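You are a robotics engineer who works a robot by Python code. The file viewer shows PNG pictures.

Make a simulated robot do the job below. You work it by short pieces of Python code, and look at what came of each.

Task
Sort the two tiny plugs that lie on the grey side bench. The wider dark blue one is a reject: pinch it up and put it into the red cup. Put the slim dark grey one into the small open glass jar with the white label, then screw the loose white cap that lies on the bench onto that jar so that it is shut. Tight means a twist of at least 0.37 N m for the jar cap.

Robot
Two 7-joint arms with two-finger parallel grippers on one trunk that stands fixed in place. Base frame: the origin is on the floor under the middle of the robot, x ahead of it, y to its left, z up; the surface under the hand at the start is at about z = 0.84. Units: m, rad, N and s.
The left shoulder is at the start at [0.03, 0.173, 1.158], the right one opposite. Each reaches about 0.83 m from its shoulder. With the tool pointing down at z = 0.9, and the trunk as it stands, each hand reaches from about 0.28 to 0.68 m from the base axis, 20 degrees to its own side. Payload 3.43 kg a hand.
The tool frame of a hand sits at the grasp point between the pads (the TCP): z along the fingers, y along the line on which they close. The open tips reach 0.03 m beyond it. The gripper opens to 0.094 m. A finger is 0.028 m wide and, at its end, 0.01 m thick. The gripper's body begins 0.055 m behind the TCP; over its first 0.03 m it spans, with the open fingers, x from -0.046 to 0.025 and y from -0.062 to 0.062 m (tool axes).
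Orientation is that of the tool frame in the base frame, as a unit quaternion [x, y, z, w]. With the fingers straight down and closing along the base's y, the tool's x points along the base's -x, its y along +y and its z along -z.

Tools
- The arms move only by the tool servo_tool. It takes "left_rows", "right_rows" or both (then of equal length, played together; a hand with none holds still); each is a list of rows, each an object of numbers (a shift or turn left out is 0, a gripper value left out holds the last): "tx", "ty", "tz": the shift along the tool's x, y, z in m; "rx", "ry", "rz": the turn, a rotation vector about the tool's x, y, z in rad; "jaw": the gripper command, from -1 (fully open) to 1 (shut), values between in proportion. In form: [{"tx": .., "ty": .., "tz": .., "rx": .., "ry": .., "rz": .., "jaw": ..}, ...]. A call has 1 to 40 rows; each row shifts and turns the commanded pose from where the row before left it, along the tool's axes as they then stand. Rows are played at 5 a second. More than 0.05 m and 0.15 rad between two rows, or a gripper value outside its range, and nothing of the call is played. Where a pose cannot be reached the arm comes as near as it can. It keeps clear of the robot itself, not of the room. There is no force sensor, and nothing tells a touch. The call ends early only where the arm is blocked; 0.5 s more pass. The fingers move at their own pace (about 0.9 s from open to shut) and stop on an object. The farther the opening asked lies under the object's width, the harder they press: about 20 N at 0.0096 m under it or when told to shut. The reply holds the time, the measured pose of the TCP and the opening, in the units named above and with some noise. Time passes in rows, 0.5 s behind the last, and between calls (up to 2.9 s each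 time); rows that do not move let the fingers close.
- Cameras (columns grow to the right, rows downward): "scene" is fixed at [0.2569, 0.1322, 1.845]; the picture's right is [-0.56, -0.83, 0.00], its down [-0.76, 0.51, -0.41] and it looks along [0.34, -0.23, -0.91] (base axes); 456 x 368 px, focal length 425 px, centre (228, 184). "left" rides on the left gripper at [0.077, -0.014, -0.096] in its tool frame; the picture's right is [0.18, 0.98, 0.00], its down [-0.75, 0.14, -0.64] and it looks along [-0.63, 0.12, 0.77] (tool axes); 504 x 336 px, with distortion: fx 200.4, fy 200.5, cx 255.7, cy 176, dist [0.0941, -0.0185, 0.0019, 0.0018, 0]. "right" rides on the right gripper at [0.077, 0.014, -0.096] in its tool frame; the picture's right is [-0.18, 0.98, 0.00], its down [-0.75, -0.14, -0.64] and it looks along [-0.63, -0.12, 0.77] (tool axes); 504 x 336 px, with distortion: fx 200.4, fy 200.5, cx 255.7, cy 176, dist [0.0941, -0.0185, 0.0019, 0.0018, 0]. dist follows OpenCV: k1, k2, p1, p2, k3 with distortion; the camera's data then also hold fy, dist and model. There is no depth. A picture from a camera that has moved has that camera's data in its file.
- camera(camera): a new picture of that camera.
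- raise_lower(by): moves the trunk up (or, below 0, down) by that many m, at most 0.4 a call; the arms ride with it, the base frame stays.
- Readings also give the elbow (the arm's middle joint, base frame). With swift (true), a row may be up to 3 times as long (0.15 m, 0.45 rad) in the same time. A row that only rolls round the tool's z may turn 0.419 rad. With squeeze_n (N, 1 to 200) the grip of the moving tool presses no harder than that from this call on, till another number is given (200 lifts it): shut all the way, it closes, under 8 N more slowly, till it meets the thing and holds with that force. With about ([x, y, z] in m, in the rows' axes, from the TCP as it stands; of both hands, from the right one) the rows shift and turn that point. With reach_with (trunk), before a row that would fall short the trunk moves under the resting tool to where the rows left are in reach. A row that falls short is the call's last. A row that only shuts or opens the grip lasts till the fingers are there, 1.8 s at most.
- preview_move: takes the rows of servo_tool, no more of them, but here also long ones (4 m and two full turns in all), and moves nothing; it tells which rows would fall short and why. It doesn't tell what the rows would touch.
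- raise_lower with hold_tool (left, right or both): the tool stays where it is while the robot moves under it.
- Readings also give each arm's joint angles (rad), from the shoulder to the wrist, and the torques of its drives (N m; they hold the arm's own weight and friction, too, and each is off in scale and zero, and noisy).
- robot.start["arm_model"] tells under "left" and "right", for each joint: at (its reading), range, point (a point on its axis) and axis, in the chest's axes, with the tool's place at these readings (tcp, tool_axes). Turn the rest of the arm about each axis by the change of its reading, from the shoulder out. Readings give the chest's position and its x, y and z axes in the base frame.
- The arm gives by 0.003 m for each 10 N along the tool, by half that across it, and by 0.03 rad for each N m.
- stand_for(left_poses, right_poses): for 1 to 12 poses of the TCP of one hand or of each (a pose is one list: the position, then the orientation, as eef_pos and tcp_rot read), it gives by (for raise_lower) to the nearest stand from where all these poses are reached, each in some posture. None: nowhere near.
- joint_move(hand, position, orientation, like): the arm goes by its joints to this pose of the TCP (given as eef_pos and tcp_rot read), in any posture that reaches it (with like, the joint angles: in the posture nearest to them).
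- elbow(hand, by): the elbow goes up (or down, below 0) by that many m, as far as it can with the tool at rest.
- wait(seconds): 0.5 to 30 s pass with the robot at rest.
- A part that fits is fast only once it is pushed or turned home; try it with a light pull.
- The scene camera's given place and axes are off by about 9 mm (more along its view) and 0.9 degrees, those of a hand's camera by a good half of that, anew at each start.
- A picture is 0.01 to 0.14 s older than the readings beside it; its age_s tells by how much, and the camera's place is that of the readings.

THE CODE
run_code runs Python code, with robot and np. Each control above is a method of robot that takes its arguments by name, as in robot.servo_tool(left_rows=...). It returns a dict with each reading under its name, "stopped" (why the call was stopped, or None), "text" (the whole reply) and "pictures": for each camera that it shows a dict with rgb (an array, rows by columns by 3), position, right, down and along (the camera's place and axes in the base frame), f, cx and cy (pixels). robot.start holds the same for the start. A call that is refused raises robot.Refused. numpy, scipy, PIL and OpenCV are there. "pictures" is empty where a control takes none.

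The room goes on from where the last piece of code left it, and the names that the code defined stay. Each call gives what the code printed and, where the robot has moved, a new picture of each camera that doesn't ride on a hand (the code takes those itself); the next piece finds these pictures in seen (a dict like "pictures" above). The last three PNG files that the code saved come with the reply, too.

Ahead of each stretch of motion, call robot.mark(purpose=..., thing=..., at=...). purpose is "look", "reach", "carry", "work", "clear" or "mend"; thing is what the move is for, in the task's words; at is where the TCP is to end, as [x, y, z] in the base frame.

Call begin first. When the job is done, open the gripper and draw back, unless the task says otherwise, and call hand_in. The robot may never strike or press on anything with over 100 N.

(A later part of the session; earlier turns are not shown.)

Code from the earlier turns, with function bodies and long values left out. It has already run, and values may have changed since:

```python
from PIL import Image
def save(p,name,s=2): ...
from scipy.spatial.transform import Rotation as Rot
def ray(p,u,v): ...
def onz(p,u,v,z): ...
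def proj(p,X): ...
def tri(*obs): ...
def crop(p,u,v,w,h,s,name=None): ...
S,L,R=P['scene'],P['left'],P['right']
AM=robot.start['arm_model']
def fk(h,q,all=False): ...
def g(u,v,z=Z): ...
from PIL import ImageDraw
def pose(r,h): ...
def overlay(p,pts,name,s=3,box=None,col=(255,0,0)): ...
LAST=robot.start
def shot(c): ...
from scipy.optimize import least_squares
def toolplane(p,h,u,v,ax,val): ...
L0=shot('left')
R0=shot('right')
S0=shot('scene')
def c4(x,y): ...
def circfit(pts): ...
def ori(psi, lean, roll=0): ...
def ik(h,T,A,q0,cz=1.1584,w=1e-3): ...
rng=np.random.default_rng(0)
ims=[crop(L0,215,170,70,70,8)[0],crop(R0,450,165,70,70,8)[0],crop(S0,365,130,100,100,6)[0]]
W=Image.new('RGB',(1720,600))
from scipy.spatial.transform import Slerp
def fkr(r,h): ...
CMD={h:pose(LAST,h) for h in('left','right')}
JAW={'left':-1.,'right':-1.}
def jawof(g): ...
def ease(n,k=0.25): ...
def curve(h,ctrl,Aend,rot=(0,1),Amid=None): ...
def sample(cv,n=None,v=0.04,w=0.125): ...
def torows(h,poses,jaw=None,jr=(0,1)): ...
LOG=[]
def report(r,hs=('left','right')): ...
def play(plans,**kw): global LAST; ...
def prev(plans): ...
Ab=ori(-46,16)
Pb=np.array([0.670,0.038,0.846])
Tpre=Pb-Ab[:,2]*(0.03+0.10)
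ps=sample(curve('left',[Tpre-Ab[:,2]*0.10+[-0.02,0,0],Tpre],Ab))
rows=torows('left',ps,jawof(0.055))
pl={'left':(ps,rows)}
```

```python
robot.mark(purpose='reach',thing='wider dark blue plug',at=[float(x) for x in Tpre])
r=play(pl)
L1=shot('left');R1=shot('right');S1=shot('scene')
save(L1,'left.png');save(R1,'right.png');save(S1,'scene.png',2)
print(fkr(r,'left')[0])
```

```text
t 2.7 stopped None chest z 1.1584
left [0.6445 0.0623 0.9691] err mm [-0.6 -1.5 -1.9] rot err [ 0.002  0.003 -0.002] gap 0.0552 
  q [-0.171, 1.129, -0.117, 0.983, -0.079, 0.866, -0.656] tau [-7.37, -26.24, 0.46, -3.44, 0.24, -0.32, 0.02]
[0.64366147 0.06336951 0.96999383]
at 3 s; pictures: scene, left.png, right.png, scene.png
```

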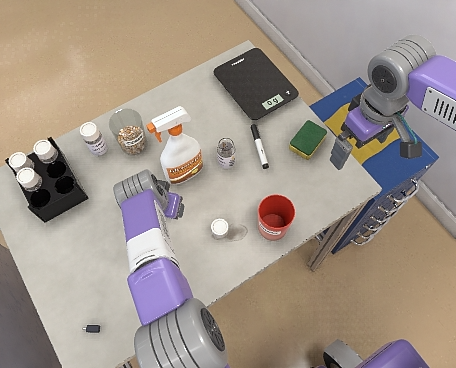

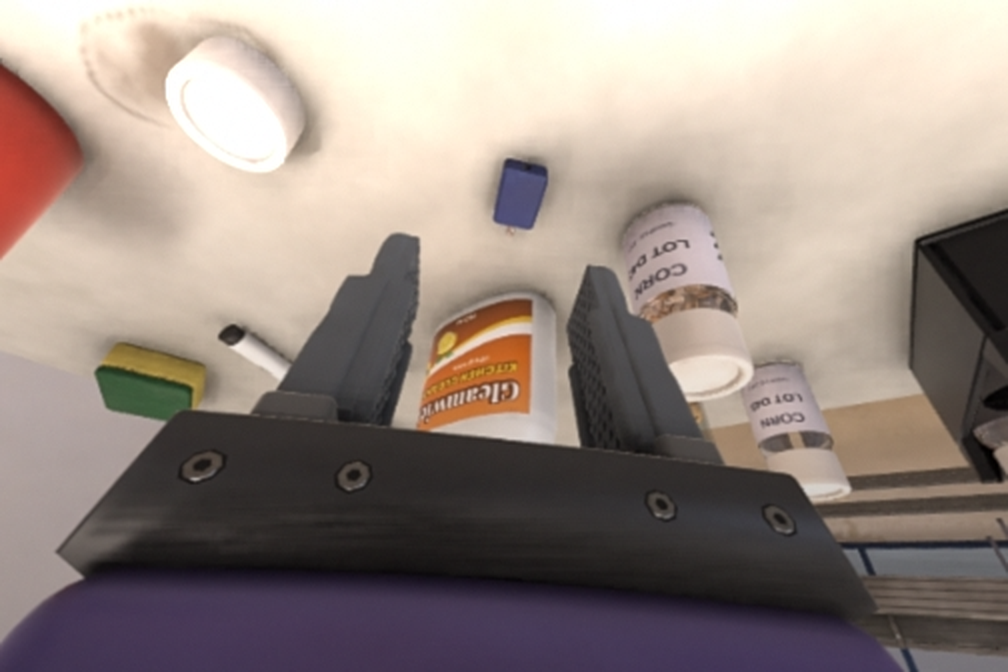

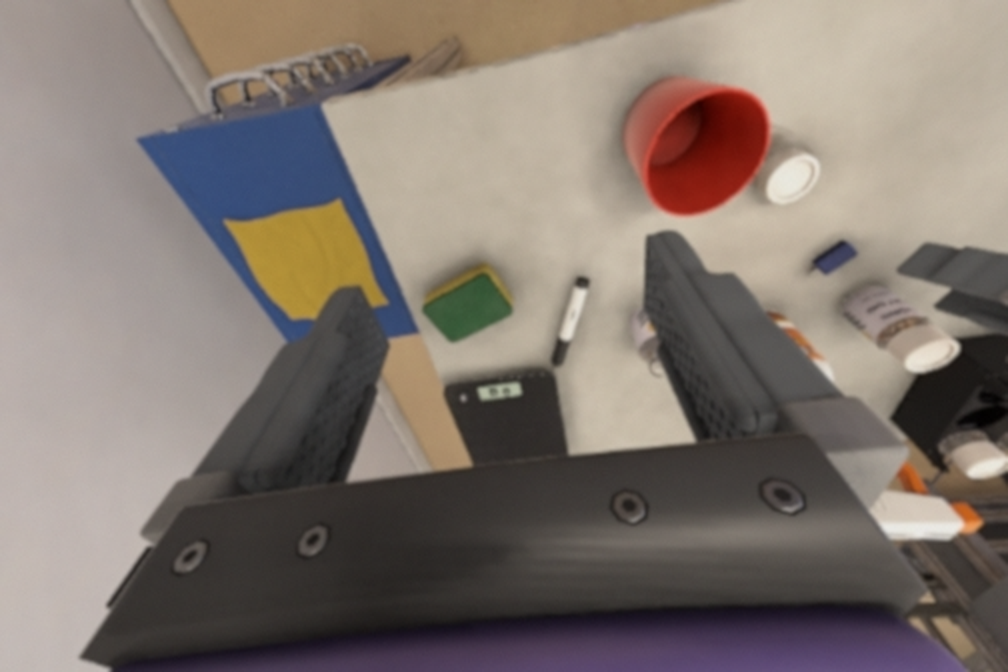

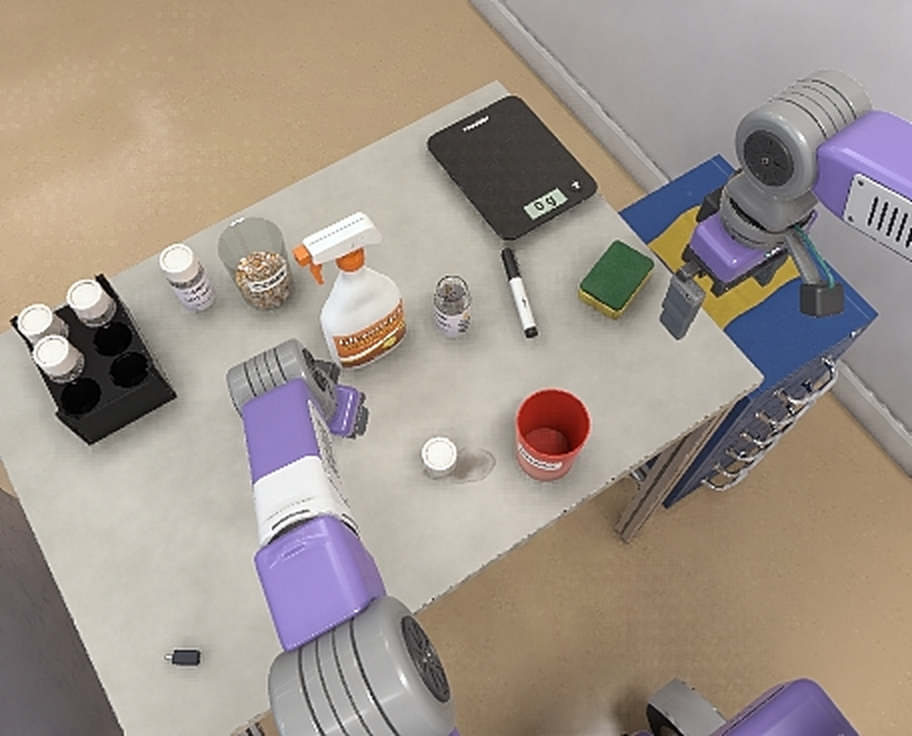

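```python
def grid(p,u,v,w,h,s,step=5,pts=None,gain=None):
    u0=int(round(u-w/2));v0=int(round(v-h/2))
    a=p['rgb']
    im=Image.fromarray(a).crop((u0,v0,u0+w,v0+h))
    if gain:
        x=np.array(im).astype(float);x=np.clip((x-gain[0])/(gain[1]-gain[0]),0,1)*255;im=Image.fromarray(x.astype(np.uint8))
    im=im.resize((w*s,h*s),Image.BICUBIC);d=ImageDraw.Draw(im)
    for uu in range(u0,u0+w):
        if uu%step==0:
            x=(uu-u0+.5)*s;d.line([x,0,x,6],fill=(0,160,0));
            if uu%(2*step)==0:d.text((x-8,8),str(uu),fill=(0,120,0))
    for vv in range(v0,v0+h):
        if vv%step==0:
            y=(vv-v0+.5)*s;d.line([0,y,6,y],fill=(0,160,0))
            if vv%(2*step)==0:d.text((8,y-5),str(vv),fill=(0,120,0))
    if pts is not None:
        for uu,vv in pts:
            x=(uu-u0+.5)*s;y=(vv-v0+.5)*s;d.ellipse([x-1.5,y-1.5,x+1.5,y+1.5],fill=(255,0,0))
    return im
def sheet(ims,name,cols=3):
    w=max(i.width for i in ims);h=max(i.height for i in ims)
    W=Image.new('RGB',(w*min(cols,len(ims)),h*((len(ims)+cols-1)//cols)))
    for i,im in enumerate(ims): W.paste(im,((i%cols)*w,(i//cols)*h))
    W.save(name)
def avg(c,n=6):
    ps=[shot(c) for i in range(n)];p=dict(ps[0]);p['rgb']=np.mean([q['rgb'].astype(float) for q in ps],0).round().astype(np.uint8)
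    for k in('position','right','down','along'): p[k]=np.mean([q[k] for q in ps],0)
    p['sd']=np.std([q['position'] for q in ps],0);return p
L1=avg('left');R1=avg('right');S1=avg('scene');print(L1['sd'],R1['sd'],L1['position'],R1['position'],R0['position'])
sheet([grid(L1,260,100,50,50,10),grid(L1,205,135,50,50,10),grid(L1,295,150,50,50,10),grid(L1,75,190,70,70,7),grid(L1,120,170,50,50,10),grid(R1,470,140,70,70,7)],'crops.png')
sheet([grid(L0,200,136,50,50,10),grid(L0,68,110,50,50,10),grid(L0,15,92,50,50,10),grid(R1,235,152,50,50,10),grid(R1,290,145,50,50,10),grid(R1,417,130,50,50,10)],'crops2.png')
for a in [(419,238),(587,266)]: print(toolplane(L1,'left',a[0]/2-.25,a[1]/2-.25,0,0.014))
```

```text
[1.11022302e-16 0.00000000e+00 0.00000000e+00] [0. 0. 0.] [0.563  0.1246 1.0412] [ 0.3885 -0.272   1.2743] [ 0.3883 -0.2718  1.2744]
[ 0.014  -0.036   0.0349]
[0.014  0.0244 0.0364]
at 3 s; pictures: crops.png, crops2.png
```

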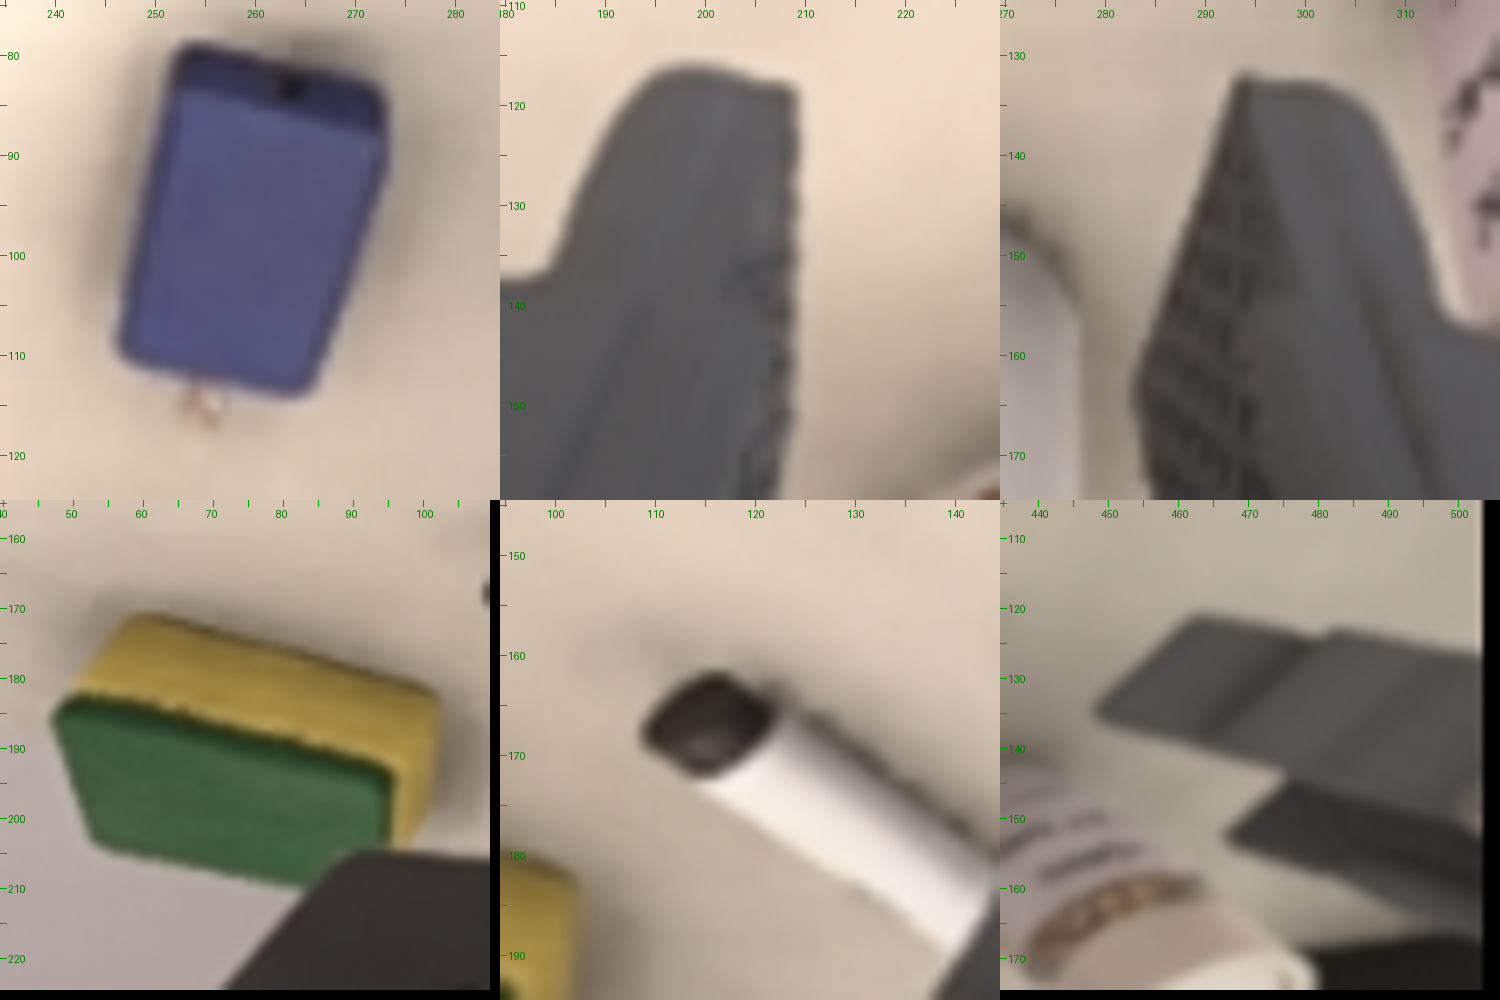

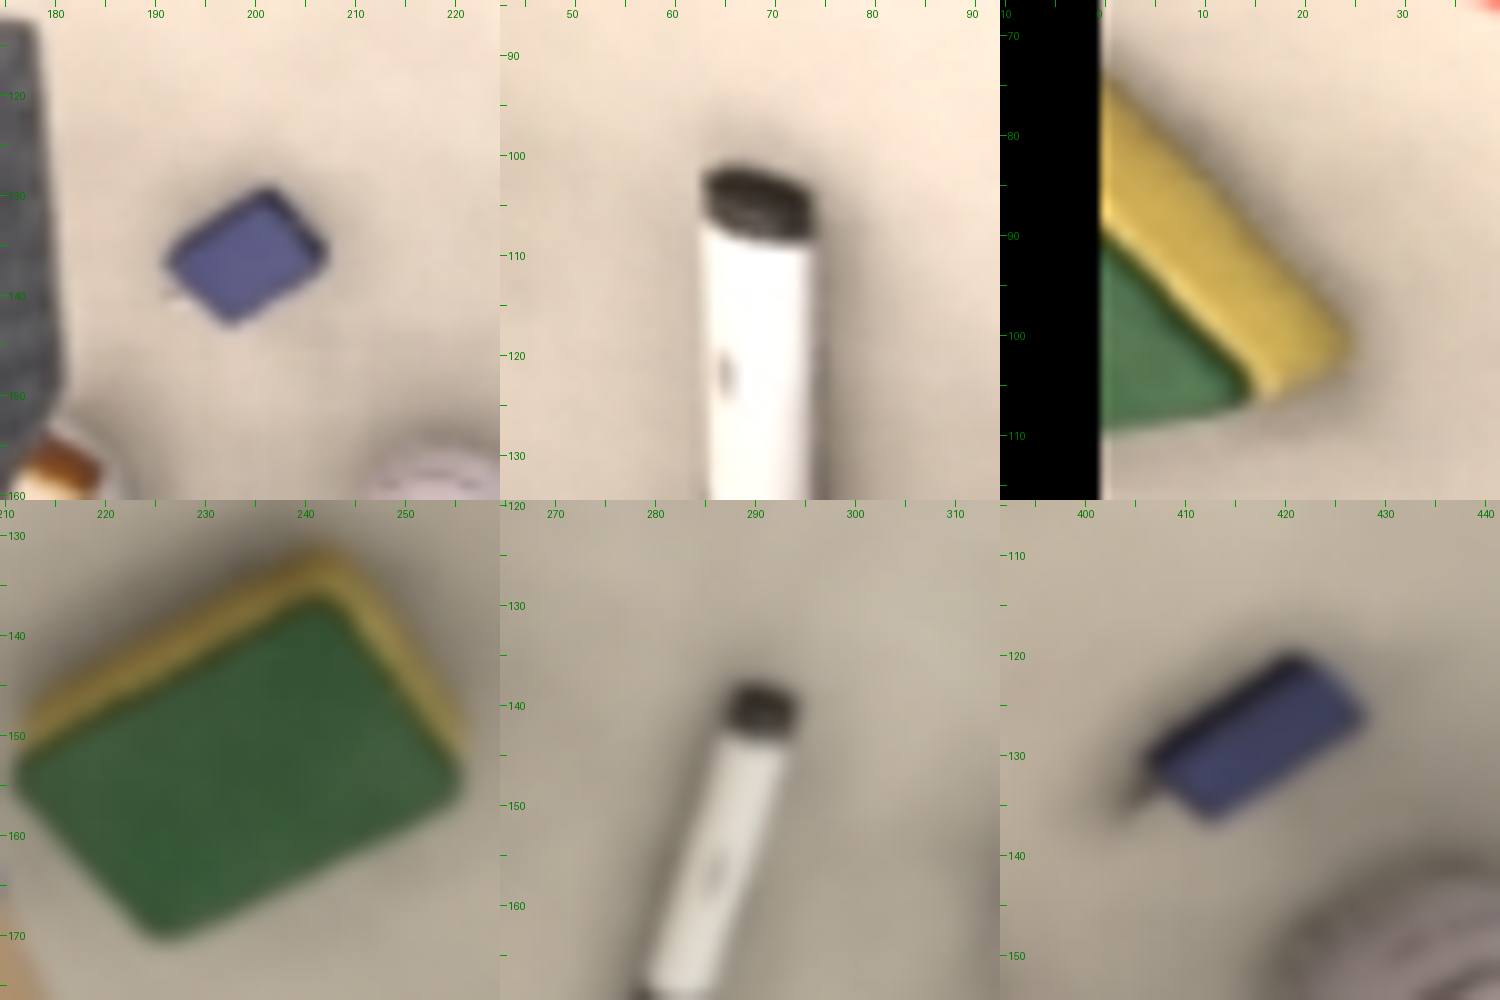

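```python
def nominal(h):
    s=1 if h=='left' else -1;a=np.radians(10.6)*s;t=np.radians(40)
    ex=np.array([np.cos(a),-np.sin(a),0]);right=np.array([np.sin(a),np.cos(a),0]);ez=np.array([0,0,1.])
    along=-ex*np.sin(t)+ez*np.cos(t);down=np.cross(along,right)
    return np.array([0.077,-0.0136*s,-0.096]),np.array([right,down,along]).T
def campose(p): return np.array(p['position']),Rot.from_matrix(np.array([p['right'],p['down'],p['along']]).T).as_matrix()
def toolof(p,h):
    c,Rc=campose(p);m,Rm=nominal(h);A=Rc@Rm.T;return c-A@m,A
for p,h in[(L0,'left'),(L1,'left'),(R0,'right'),(R1,'right')]:
    T,A=toolof(p,h);T2,A2=pose(p['r'],h);T3,A3=fkr(p['r'],h);print(T.round(4),((T-T2)*1e3).round(1),((T-T3)*1e3).round(1),Rot.from_matrix(A.T@A2).as_rotvec().round(4),Rot.from_matrix(A.T@A3).as_rotvec().round(4))
sheet([grid(L1,117,52,80,80,6,gain=(150,255)),grid(L0,160,87,40,40,12,gain=(150,255)),grid(R1,395,88,40,40,12),grid(L1,355,180,60,60,8),grid(L0,214,184,40,40,12),grid(R1,465,176,40,40,12)],'crops.png')
sheet([grid(L0,175,120,40,40,12),grid(L0,320,145,40,40,12),grid(R1,175,150,40,40,12),grid(R1,328,122,40,40,12),grid(S1,220,228,40,40,12),grid(S1,226,152,40,40,12)],'crops2.png')
```

```text
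[0.4732 0.1459 1.2071] [-1.5 -0.3 -0.5] [-0.1  0.3  0.1] [-0.0032 -0.0013  0.    ] [-0.0009 -0.0004  0.0002]
[0.6423 0.062  0.9696] [-2.2 -0.3  0.5] [-1.4 -1.4 -0.4] [-0.0021 -0.0014  0.0026] [ 0.0009 -0.001   0.0005]
[ 0.4652 -0.2855  1.1783] [-0.8  0.3  0.3] [ 0.5  0.4 -0.3] [ 0.0004  0.0014 -0.0003] [-0.     -0.0005  0.0006]
[ 0.4654 -0.2857  1.1782] [-0.7  0.3  0.3] [ 0.5  0.2 -0.3] [ 0.0004  0.0013 -0.0004] [-0.0001 -0.0004  0.0003]
at 3 s; pictures: crops.png, crops2.png
```

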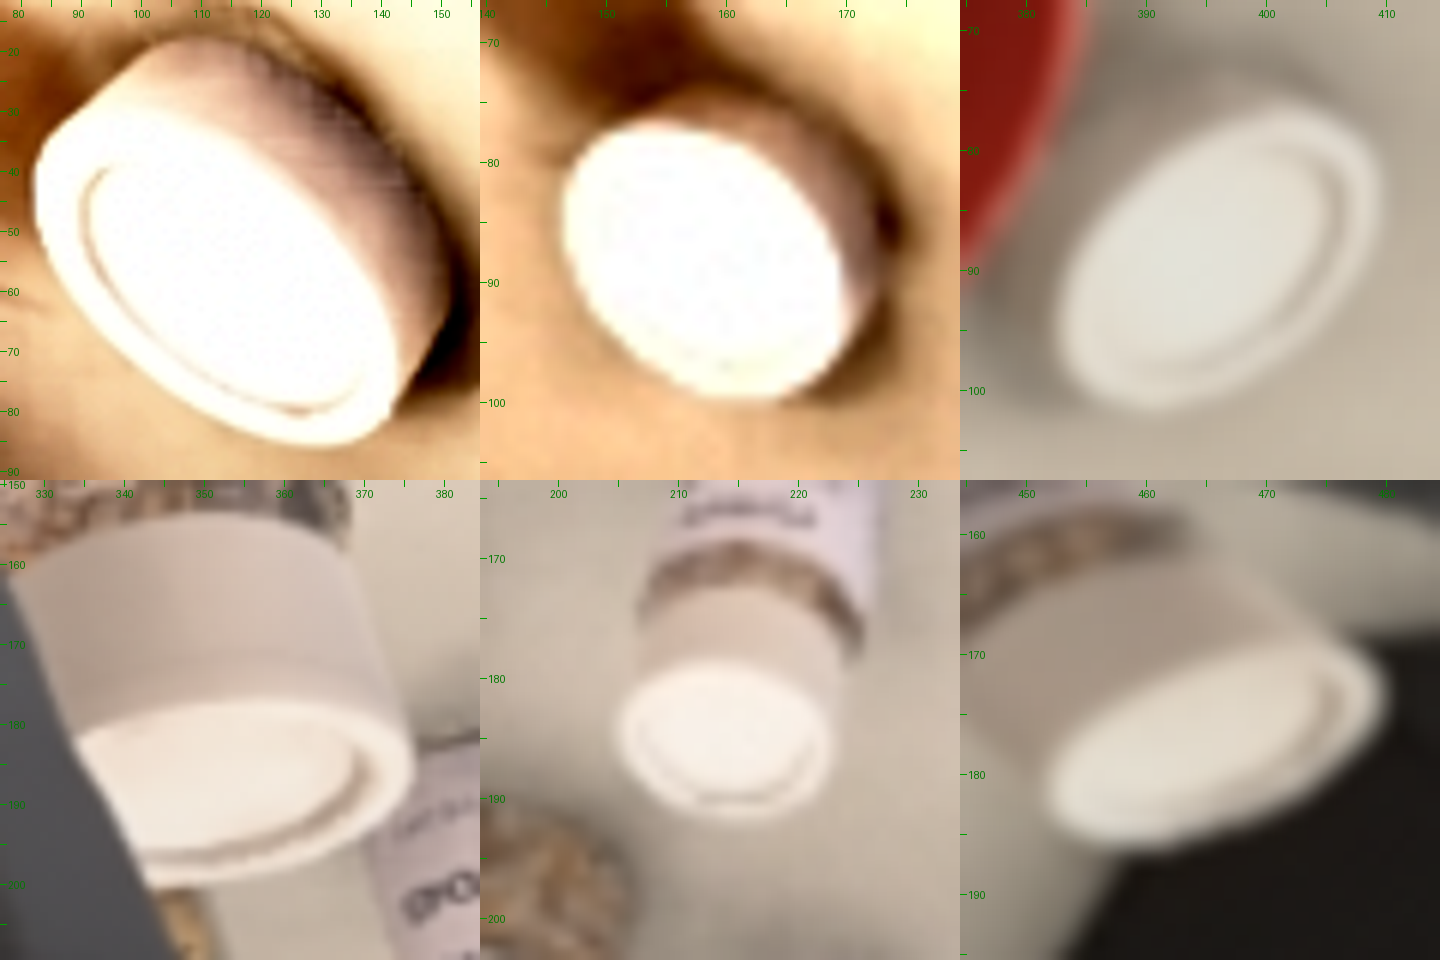

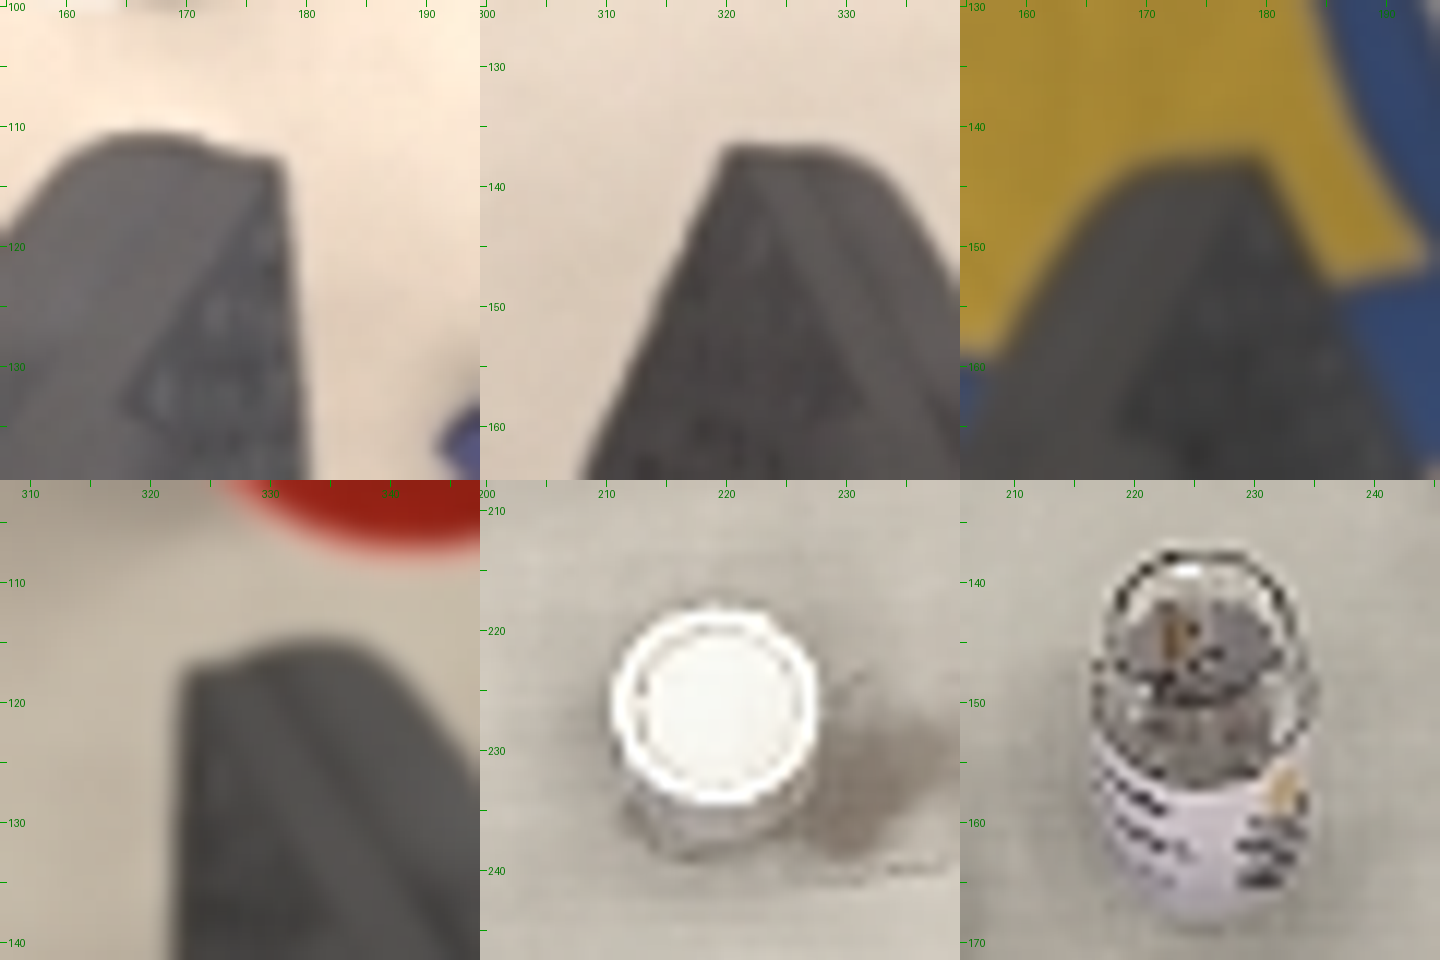

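```python
V={'L0':(L0,'left'),'L1':(L1,'left'),'R1':(R1,'right'),'S':(S1,'scene')}
def sp(pts,u0,v0,s,ox=0,oy=0): return [(u0+(x-ox)/s-.5,v0+(y-oy)/s-.5) for x,y in pts]
PT={ 'b0':{'L1':(251.8,82.8),'L0':(200.8,130.3),'R1':(422.5,121.5)},
 'b1':{'L1':(273.3,87.5),'L0':(206.7,137),'R1':(428.7,126.2)},
 'b2':{'L1':(265.5,115),'L0':(197.7,143.5),'R1':(412.5,137.3)},
 'b3':{'L1':(246,110.3),'L0':(190.8,137.3),'R1':(407,132)},
 'mk':{'L1':(115.3,167),'L0':(68.5,105),'R1':(290.5,140.6),'S':(264.9,165.9)},
 'sp0':{'L1':(96,194.5),'L0':(15,106),'R1':(256,154.5),'S':(289,144)},
 'sp1':{'L1':(47,185),'R1':(241.5,135.7),'S':(308,154)},
 'grey':{'L0':(333.2,97.6),'S':(92.6,328.2)}}
CI={'cap':{'L1':sp([(34,190),(45,265),(100,345),(190,412),(315,445),(385,420),(397,370),(375,290),(315,210),(220,140),(140,112),(60,130)],77,12,6),
 'L0':sp([(561,225),(575,165),(660,121),(760,150),(825,225),(843,300),(815,372),(742,402),(650,380),(582,305)],140,67,12,480),
 'R1':sp([(1058,335),(1085,390),(1150,408),(1250,375),(1345,290),(1382,200),(1355,125),(1290,107),(1180,148),(1090,235)],375,68,12,960),
 'S':[(210.6,226.1),(227.6,226.1),(219.1,217.9),(219.1,234.4)]},
 'cjar':{'L1':sp([(80,738),(160,712),(255,698),(350,708),(405,740),(415,775),(385,825),(300,866),(165,887)],325,150,8,0,480),
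 'L0':sp([(617,735),(645,680),(720,660),(795,685),(832,745),(810,797),(735,821),(655,795)],194,164,12,480,480),
 'R1':sp([(1048,790),(1075,835),(1140,851),(1260,815),(1360,745),(1386,690),(1355,650),(1295,640),(1180,668),(1090,725)],445,156,12,960,480)},
 'jar':{'S':[(218,144),(233,144),(225.5,137.8),(225.5,150)],'L0':sp([(100,795),(115,828),(160,860),(135,765),(180,775)],75,118,8,0,480)}}
C0={'cap':[.564,-.038,.867,.022],'cjar':[.743,.094,.94,.022],'jar':[.705,-.15,.935,.019]}
# known tool points: (view, hand whose tool, view giving that tool's pose, point, pixel, sigma px)
TP=[('L0','left','L0',[.014,-.047,.03],(178.3,112.6),1.5),('L0','left','L0',[.014,.047,.03],(319.8,136.5),1.5),
    ('L1','left','L1',[.014,-.0276,.03],(209.2,117.9),1.5),('L1','left','L1',[.014,.0276,.03],(293.2,131.7),1.5),
    ('R1','right','R1',[.014,-.047,.03],(180.2,141.7),1.5),('R1','right','R1',[.014,.047,.03],(322.6,117),1.5),
    ('R1','left','L1',[-.014,.0276,.03],(466.5,152),1.5)]
OFF={k:np.zeros(6) for k in('left','right','scene')}
def cor(p,h,off=None):
    o=OFF[h] if off is None else off;c,Rc=campose(p);q=dict(p)
    q['position']=c+Rc@o[:3];R2=Rc@Rot.from_rotvec(o[3:]).as_matrix();q['right'],q['down'],q['along']=R2.T;return q
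TH=np.linspace(0,2*np.pi,361)
def circ(c,n=None):
    return np.c_[c[0]+c[3]*np.cos(TH),c[1]+c[3]*np.sin(TH),np.full(len(TH),c[2])]
def sdist(poly,pts):
    out=[]
    a=poly[:-1];d=poly[1:]-a;l2=(d**2).sum(1)+1e-12
    for x in np.array(pts):
        t=np.clip(((x-a)*d).sum(1)/l2,0,1);e=x-(a+t[:,None]*d);n=(e**2).sum(1);i=n.argmin()
        out.append(np.sqrt(n[i])*np.sign(d[i,0]*e[i,1]-d[i,1]*e[i,0]))
    return np.array(out)
def BA(usetp=True,verbose=True):
    pk=list(PT);ck=list(CI);hs=['left','right','scene']
    x0=np.r_[np.concatenate([OFF[h] for h in hs]),np.concatenate([tri(*[(cor(*V[v]),*uv) for v,uv in PT[k].items()])[0] for k in pk]),np.concatenate([C0[k] for k in ck])]
    def f(x,names=False):
        off={h:x[6*i:6*i+6] for i,h in enumerate(hs)};cam={v:cor(p,h,off[h]) for v,(p,h) in V.items()};res=[];nm=[]
        for h in hs:
            s=(np.array([.005,.005,.009,.009,.009,.009]) if h=='scene' else np.array([.0035,.0035,.005,.005,.005,.005]));res.append(off[h]/s);nm.append('prior '+h)
        for i,k in enumerate(pk):
            X=x[18+3*i:21+3*i]
            for v,uv in PT[k].items(): res.append((proj(cam[v],X)[0]-uv)/(1.2 if k[:2] in('sp','mk') else .6));nm.append(k+' '+v)
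        b=18+3*len(pk)
        for i,k in enumerate(ck):
            c=x[b+4*i:b+4*i+4]
            for v,uv in CI[k].items(): res.append(sdist(proj(cam[v],circ(c)),uv)/.7);nm.append(k+' '+v)
        if usetp:
          for v,h,tv,X,uv,s in TP:
            T,A=toolof(V[tv][0],h);res.append((proj(cam[v],T+A@X)[0]-uv)/s);nm.append('tp '+v)
        return (res,nm) if names else np.concatenate(res)
    s=least_squares(f,x0,x_scale=1e-3,loss='soft_l1',f_scale=2,diff_step=None);x=s.x
    cov=np.linalg.inv(s.jac.T@s.jac);sd=np.sqrt(np.diag(cov))
    out={}
    for i,h in enumerate(hs): OFF[h]=x[6*i:6*i+6].copy();print(h,(OFF[h]*1e3).round(1),'+-',(sd[6*i:6*i+6]*1e3).round(1))
    for i,k in enumerate(pk): out[k]=x[18+3*i:21+3*i];print(k,out[k].round(4),(sd[18+3*i:21+3*i]*1e3).round(1))
    b=18+3*len(pk)
    for i,k in enumerate(ck): out[k]=x[b+4*i:b+4*i+4];C0[k]=list(out[k]);print(k,out[k].round(4),(sd[b+4*i:b+4*i+4]*1e3).round(1))
    res,nm=f(x,True);print('cost',s.cost,[(n,round(float(np.abs(r).max()),1)) for r,n in zip(res,nm) if np.abs(r).max()>1.6])
    return out
print('without fingers');o=BA(False)
print('with fingers');o=BA(True)
```

```text
without fingers
left [ 0.1  0.1  3.2 -0.   2.1 10.6] +- [2.2 2.6 2.5 3.5 4.  4.7]
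right [ 1.1 -0.8  2.1  1.2  2.  -3. ] +- [2.5 2.5 3.1 4.3 4.4 4.2]
scene [-2.3 -2.8 -7.4 13.8 -7.4 -3.9] +- [4.7 4.9 7.6 4.8 4.6 5.4]
b0 [0.6522 0.0445 0.8453] [1.7 1.9 3.6]
b1 [0.6677 0.0601 0.8466] [1.8 1.9 3.6]
b2 [0.6905 0.0358 0.8476] [1.9 2.  3.6]
b3 [0.6735 0.0205 0.8473] [1.8 1.9 3.6]
mk [ 0.6464 -0.2334  0.8431] [2.  2.9 4. ]
sp0 [ 0.6603 -0.3207  0.8607] [2.2 3.3 4. ]
sp1 [ 0.6017 -0.3424  0.8651] [1.9 3.6 3.8]
grey [0.5241 0.3327 0.8426] [ 5.   6.6 17.1]
cap [ 0.5649 -0.0356  0.8628  0.0219] [1.4 1.7 3.2 0.2]
cjar [0.7437 0.0938 0.9396 0.0217] [2.2 2.2 3.4 0.4]
jar [ 0.7189 -0.1556  0.9291  0.0178] [4.  3.7 5.7 0.8]
cost 22.848438771645625 [('prior left', 2.1), ('cap L1', 2.0), ('cap L0', 1.6)]
with fingers
left [ 4.1  1.5  4.1 -2.9 -3.9  8.1] +- [0.6 0.7 1.2 2.5 2.3 3.7]
right [ 2.5 -1.5  4.8 -3.   3.8  0.5] +- [0.9 1.  1.6 3.2 3.2 3.1]
scene [-2.8 -3.1 -7.8 15.5 -9.1 -3.3] +- [4.7 5.  7.3 4.7 4.5 4.8]
b0 [0.6553 0.0455 0.8462] [1.  0.9 1.6]
b1 [0.6708 0.0611 0.8475] [1.1 0.9 1.7]
b2 [0.6936 0.0368 0.8487] [1.2 0.9 1.7]
b3 [0.6765 0.0214 0.8483] [1.1 1.  1.6]
mk [ 0.6484 -0.232   0.8459] [1.6 2.3 2.5]
sp0 [ 0.6618 -0.3189  0.8641] [1.8 2.6 2.5]
sp1 [ 0.6033 -0.3399  0.8686] [1.5 2.8 2.3]
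grey [0.5269 0.3337 0.8434] [ 4.8  6.5 16.5]
cap [ 0.5678 -0.0346  0.8637  0.0219] [0.6 0.8 1.1 0.2]
cjar [0.7471 0.0951 0.9401 0.0217] [1.4 0.9 1.3 0.3]
jar [ 0.7207 -0.1541  0.9322  0.0178] [3.7 3.1 4.5 0.8]
cost 27.073619100363764 [('prior left', 1.6), ('prior scene', 1.7), ('cap L1', 2.2)]
at 3 s; pictures: none, as the robot has not moved
```

```python
def sync(*hs):
    for h in hs: CMD[h]=toolof(shot(h),h)
def true(h):
    T,A=toolof(shot(h),h);print(h,'true',T.round(4),'err mm',((T-CMD[h][0])*1e3).round(1),'rot',Rot.from_matrix(CMD[h][1].T@A).as_rotvec().round(4));return T,A
sync('left','right')
Ab=ori(-47.5,16);hd=np.array([np.cos(np.radians(-47.5)),np.sin(np.radians(-47.5)),0])
tip=np.array([0.674,0.0412,0.8450])+0.003*hd
Tg=tip-0.03*Ab[:,2]
ps=sample(curve('left',[Tg-Ab[:,2]*0.05,Tg],Ab),v=0.025);rows=torows('left',ps,jawof(0.042));pl={'left':(ps,rows)}
print(len(rows),Tg)
robot.mark(purpose='reach',thing='wider dark blue plug',at=[float(x) for x in Tg])
r=play(pl);true('left')
L2=avg('left');R2=avg('right');save(L2,'left.png')
sheet([grid(L2,250,150,120,100,7,10),grid(R2,430,135,120,100,7,10)],'crops.png')
```

```text
6 [0.67044023 0.0450848  0.87383785]
t 4.4 stopped None chest z 1.1584
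left [0.6719 0.0441 0.8734] err mm [ 1.5 -1.  -0.4] rot err [-0.003 -0.004  0.006] gap 0.0423 
  q [-0.11, 1.478, -0.093, 0.574, -0.084, 0.911, -0.712] tau [-7.63, -27.25, -0.15, -3.63, 0.32, -0.24, 0.02]
left true [0.6709 0.0458 0.8751] err mm [0.4 0.7 1.3] rot [-0.0013 -0.0064  0.0046]
at 4 s; pictures: scene, left.png, crops.png
```

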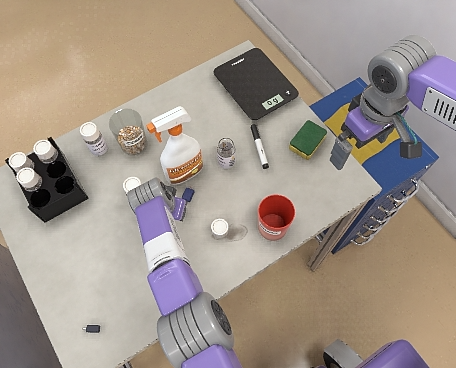

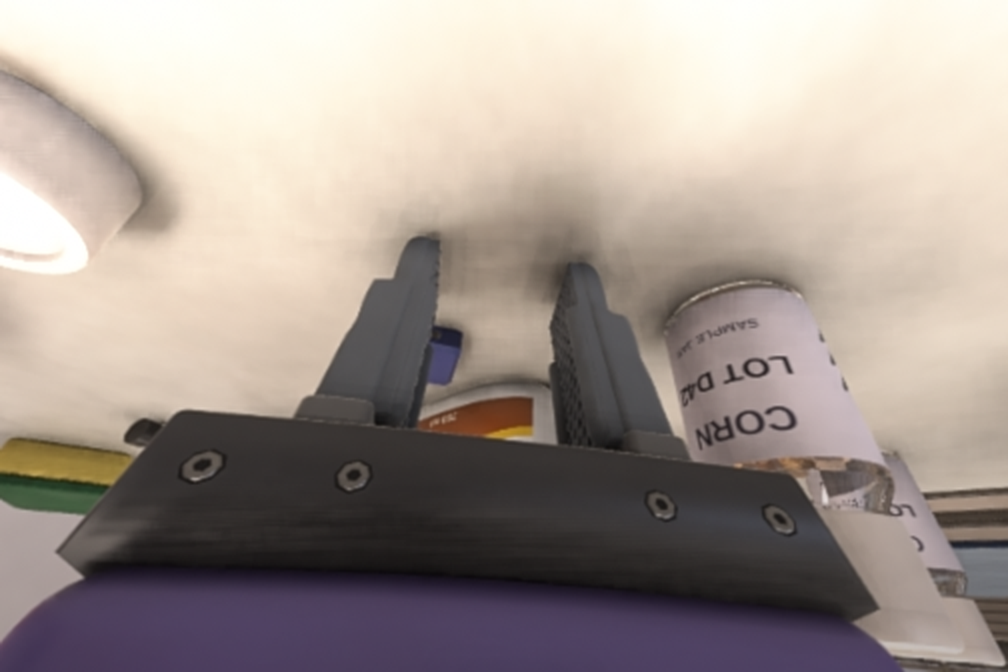

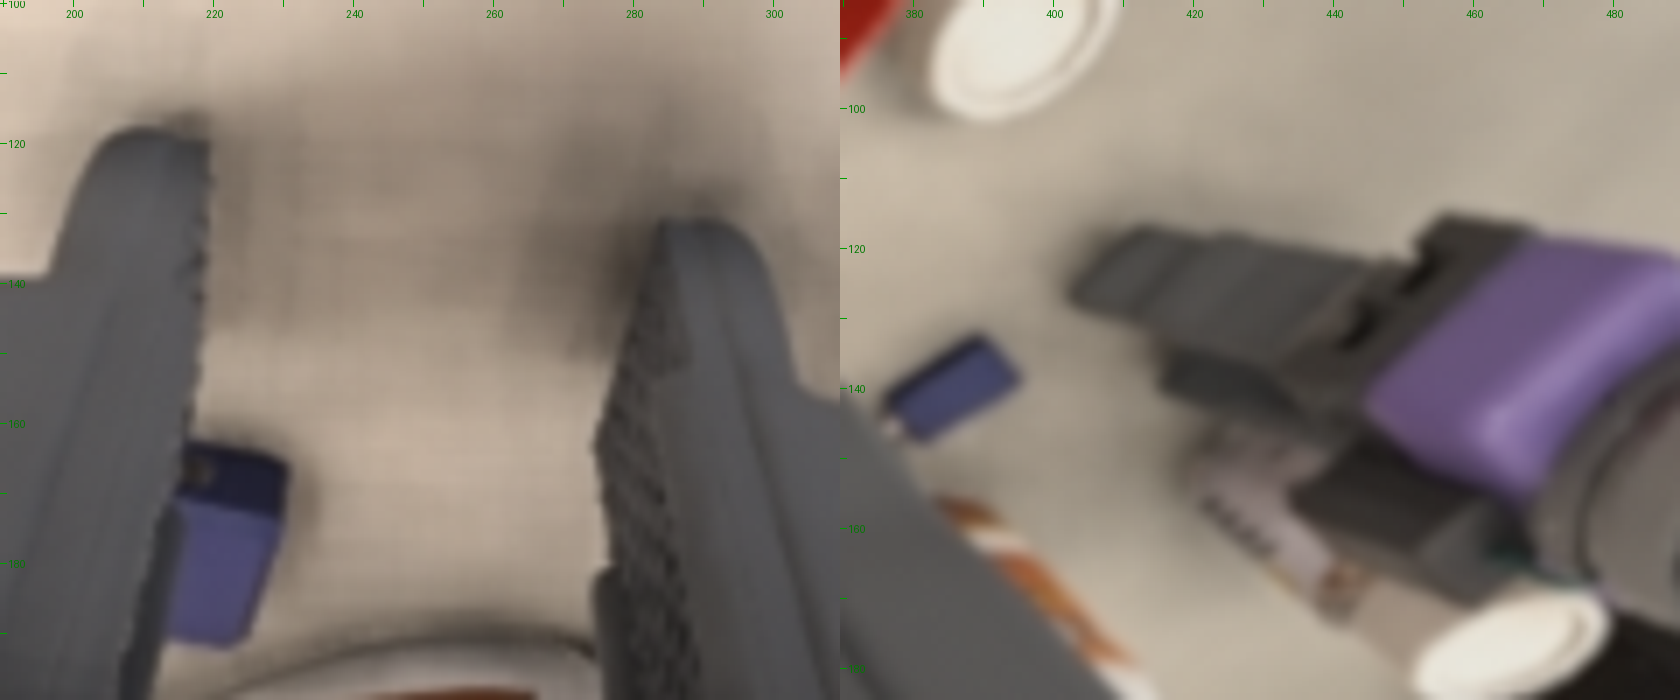

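```python
S2=avg('scene')
L2c=cor(L2,'left');R2c=cor(R2,'right');S2c=cor(S2,'scene')
d=np.abs(S2['rgb'].astype(int)-S0['rgb'].astype(int)).sum(2)
sheet([grid(S0,180,170,140,140,5,10),grid(S2,180,170,140,140,5,10),grid(R2,386,141,35,35,20),grid(L2,222,178,50,50,14)],'crops.png',2)
d2=np.abs(R2['rgb'].astype(int)-R1['rgb'].astype(int)).sum(2)
Image.fromarray(np.clip(np.hstack([d[:336],d2])*2,0,255).astype(np.uint8)).resize((1920,672)).save('diff.png')
print(LAST['text'])
```

```text
time: 4.4
left_eef_pos: [0.6719, 0.0441, 0.8734]
left_tcp_rot: [0.401, 0.905, -0.055, 0.13]
left_finger_gap: 0.0423
left_joint angles: [-0.11, 1.478, -0.093, 0.574, -0.084, 0.911, -0.712]
left_joint torques: [-7.63, -27.25, -0.15, -3.63, 0.32, -0.24, 0.02]
left_elbow: [0.3527, 0.1371, 1.1658]
right_eef_pos: [0.4659, -0.2857, 1.1781]
right_tcp_rot: [0.001, 1.0, 0.0, -0.001]
right_finger_gap: 0.0939
right_joint angles: [0.162, 0.337, 0.127, 1.497, -0.405, 1.316, 0.065]
right_joint torques: [-4.42, -11.64, 3.52, -5.83, 0.05, -0.15, 0.02]
right_elbow: [0.1702, -0.2911, 1.4285]
left joints allow a turn about the tool's z of: [2.443, -3.84]
trunk travel left (down, up): [-0.275, 0.135]
chest position: [-0.0004, 0.0005, 1.1584]
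chest axes: [[1.0, 0.0, 0.0], [0.0, 1.0, -0.0001], [0.0, 0.0001, 1.0]]
at 4 s; pictures: crops.png, diff.png
```

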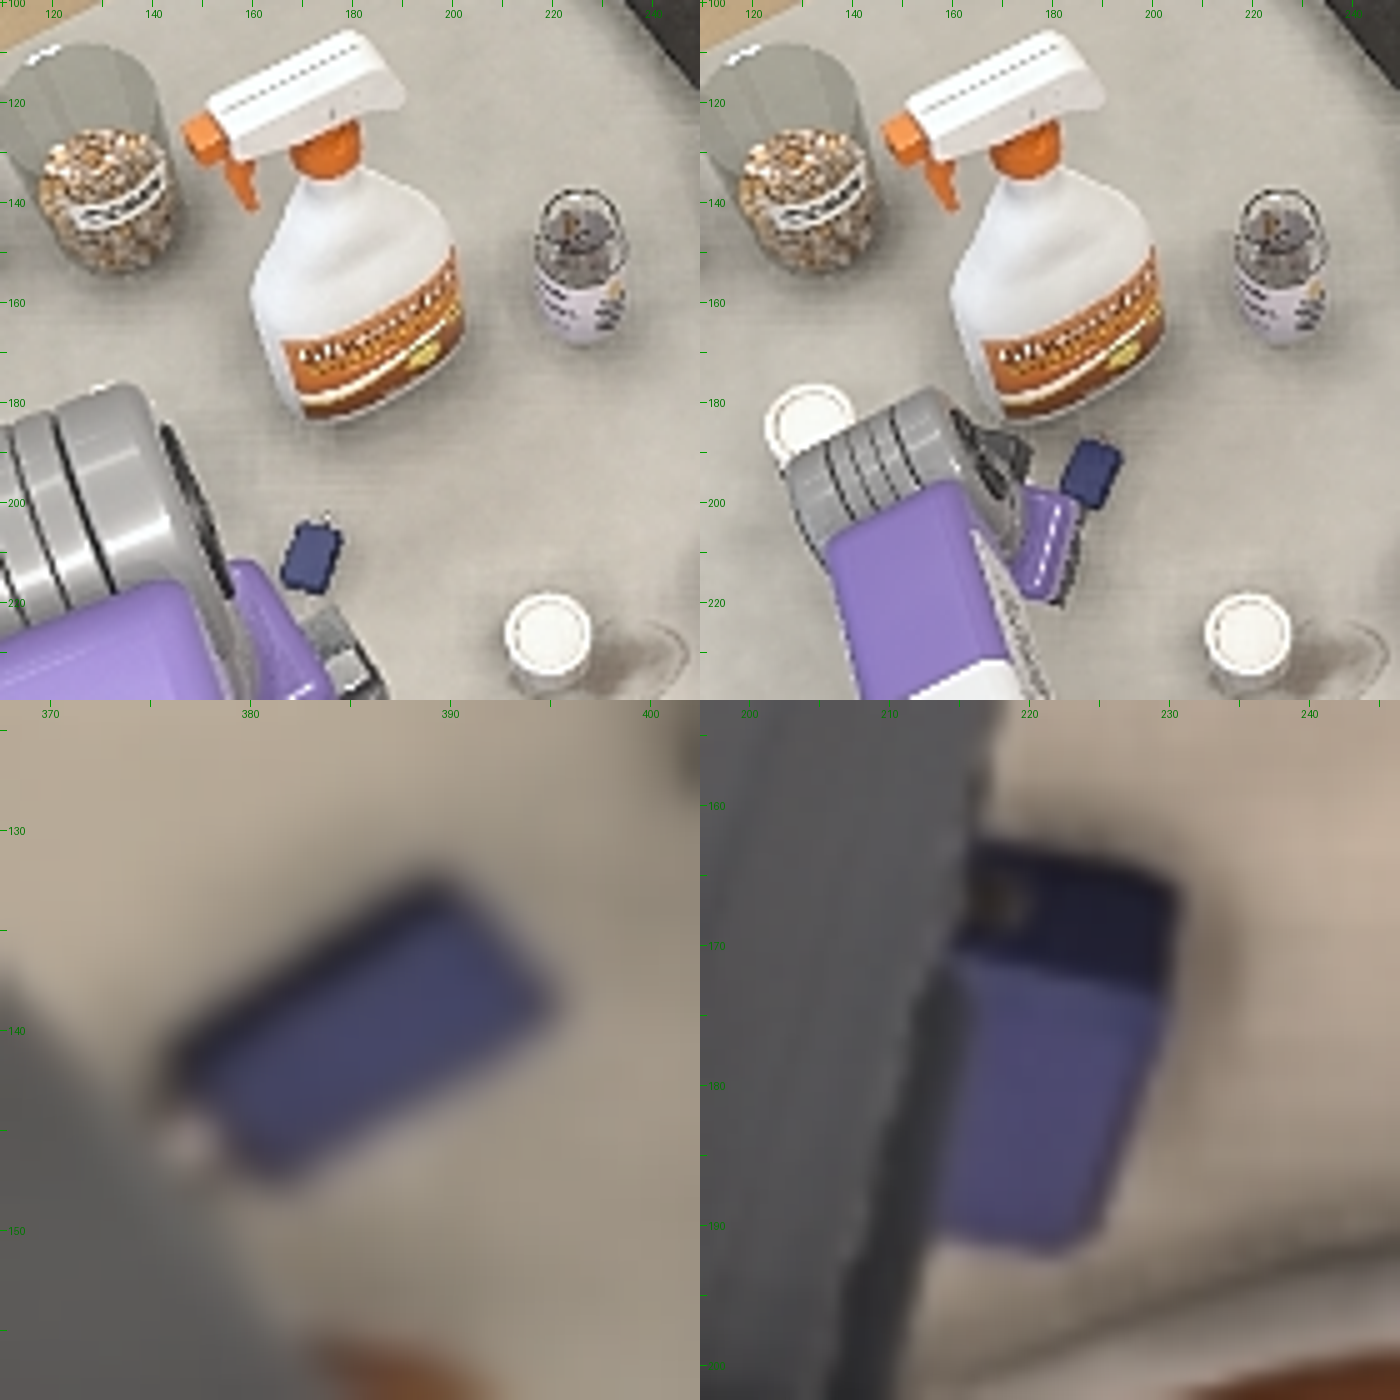

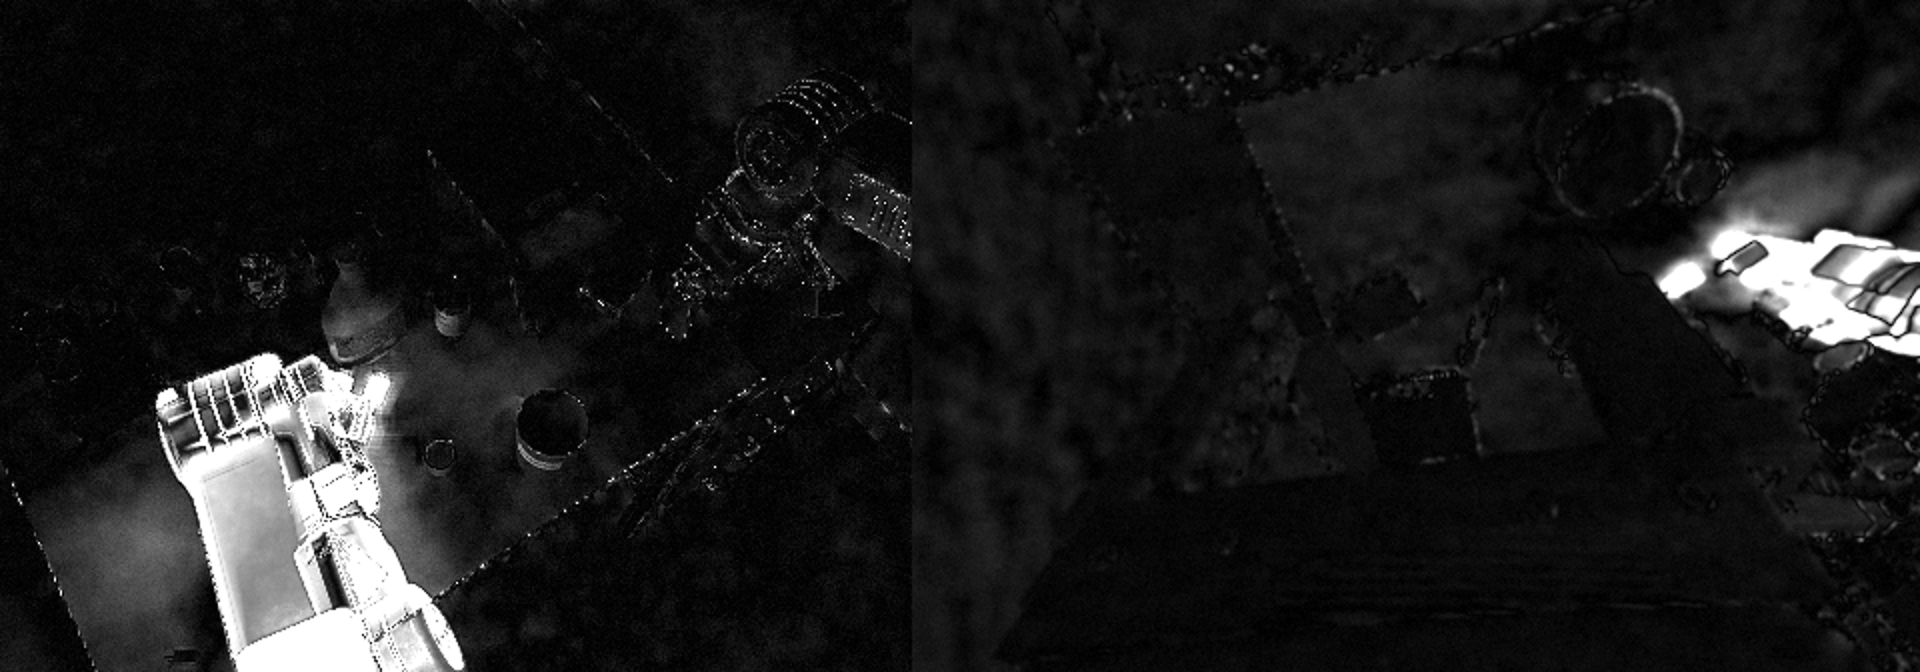

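```python
print('rear+y top',tri((L2c,230,173.7),(R2c,396.2,138.6)),'front+y top',tri((L2c,224.5,192.8),(R2c,381,148.5)))
zt=.8477
print('R',[onz(R2c,u,v,zt).round(4) for u,v in[(390,133.2),(396.2,138.6),(381,148.5),(375.7,143)]])
print('L',[onz(L2c,u,v,zt).round(4) for u,v in[(230,173.7),(224.5,192.8),(214.5,170.6),(213,191)]])
print('L bottom',[onz(L2c,u,v,z).round(4) for u,v in[(231,165.3)] for z in(.837,.839,.841)])
print('S',onz(S2c,187.5,194.2,.845).round(4),'old',onz(S2c,171.7,211,.845).round(4))
print('spray base L2',[onz(L2c,u,v,.84).round(3) for u,v in[(222,198),(235,194),(255,191),(272,192)]])
L1c=cor(L1,'left')
print('spray base L1',[onz(L1c,u/2,v/2,.84).round(3) for u,v in[(437,330),(460,310),(490,296),(520,292),(545,297),(555,310)]])
print('spray base S',[onz(S2c,u,v,.84).round(3) for u,v in[(170,183),(176,184.5),(188,181),(198,173),(202.5,166)]])
for z in(.92,.94,.96):print('shoulder',z,[onz(S2c,u,v,z).round(3) for u,v in[(159.5,158),(166,168),(183,161),(201,150)]])
for z in(1.03,1.06,1.09):print('head',z,[onz(S2c,u,v,z).round(3) for u,v in[(146,127),(152,119),(180,106),(190,119),(175,131),(159,141)]])
```

```text
rear+y top (array([0.6919, 0.0047, 0.8483]), [0.0018, 0.0018]) front+y top (array([ 0.7127, -0.0227,  0.8489]), [0.0015, 0.0015])
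R [array([ 0.6727, -0.0124,  0.8477]), array([0.6901, 0.0041, 0.8477]), array([ 0.7118, -0.0228,  0.8477]), array([ 0.6934, -0.0376,  0.8477])]
L [array([0.6949, 0.003 , 0.8477]), array([ 0.7165, -0.0256,  0.8477]), array([ 0.684 , -0.0047,  0.8477]), array([ 0.7074, -0.0325,  0.8477])]
L bottom [array([0.6963, 0.0012, 0.837 ]), array([0.6945, 0.0032, 0.839 ]), array([0.6927, 0.0053, 0.841 ])]
S [ 0.6922 -0.017   0.845 ] old [0.6743 0.0407 0.845 ]
spray base L2 [array([ 0.733, -0.048,  0.84 ]), array([ 0.734, -0.029,  0.84 ]), array([ 0.741, -0.006,  0.84 ]), array([0.753, 0.007, 0.84 ])]
spray base L1 [array([ 0.74 , -0.088,  0.84 ]), array([ 0.732, -0.055,  0.84 ]), array([ 0.732, -0.025,  0.84 ]), array([ 0.74 , -0.004,  0.84 ]), array([0.755, 0.008, 0.84 ]), array([0.771, 0.007, 0.84 ])]
spray base S [array([0.748, 0.004, 0.84 ]), array([ 0.735, -0.007,  0.84 ]), array([ 0.726, -0.039,  0.84 ]), array([ 0.732, -0.073,  0.84 ]), array([ 0.743, -0.094,  0.84 ])]
shoulder 0.92 [array([0.783, 0.002, 0.92 ]), array([0.75 , 0.002, 0.92 ]), array([ 0.744, -0.043,  0.92 ]), array([ 0.746, -0.097,  0.92 ])]
shoulder 0.94 [array([0.772, 0.005, 0.94 ]), array([0.739, 0.005, 0.94 ]), array([ 0.733, -0.039,  0.94 ]), array([ 0.735, -0.092,  0.94 ])]
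shoulder 0.96 [array([0.761, 0.007, 0.96 ]), array([0.729, 0.008, 0.96 ]), array([ 0.723, -0.035,  0.96 ]), array([ 0.725, -0.087,  0.96 ])]
head 1.03 [array([0.809, 0.003, 1.03 ]), array([ 0.821, -0.019,  1.03 ]), array([ 0.816, -0.091,  1.03 ]), array([ 0.772, -0.092,  1.03 ]), array([ 0.763, -0.047,  1.03 ]), array([ 0.76 , -0.003,  1.03 ])]
head 1.06 [array([0.789, 0.008, 1.06 ]), array([ 0.8  , -0.013,  1.06 ]), array([ 0.796, -0.083,  1.06 ]), array([ 0.753, -0.084,  1.06 ]), array([ 0.745, -0.04 ,  1.06 ]), array([0.742, 0.002, 1.06 ])]
head 1.09 [array([0.769, 0.013, 1.09 ]), array([ 0.78 , -0.008,  1.09 ]), array([ 0.775, -0.075,  1.09 ]), array([ 0.735, -0.075,  1.09 ]), array([ 0.726, -0.033,  1.09 ]), array([0.724, 0.007, 1.09 ])]
at 4 s; pictures: none, as the robot has not moved
```

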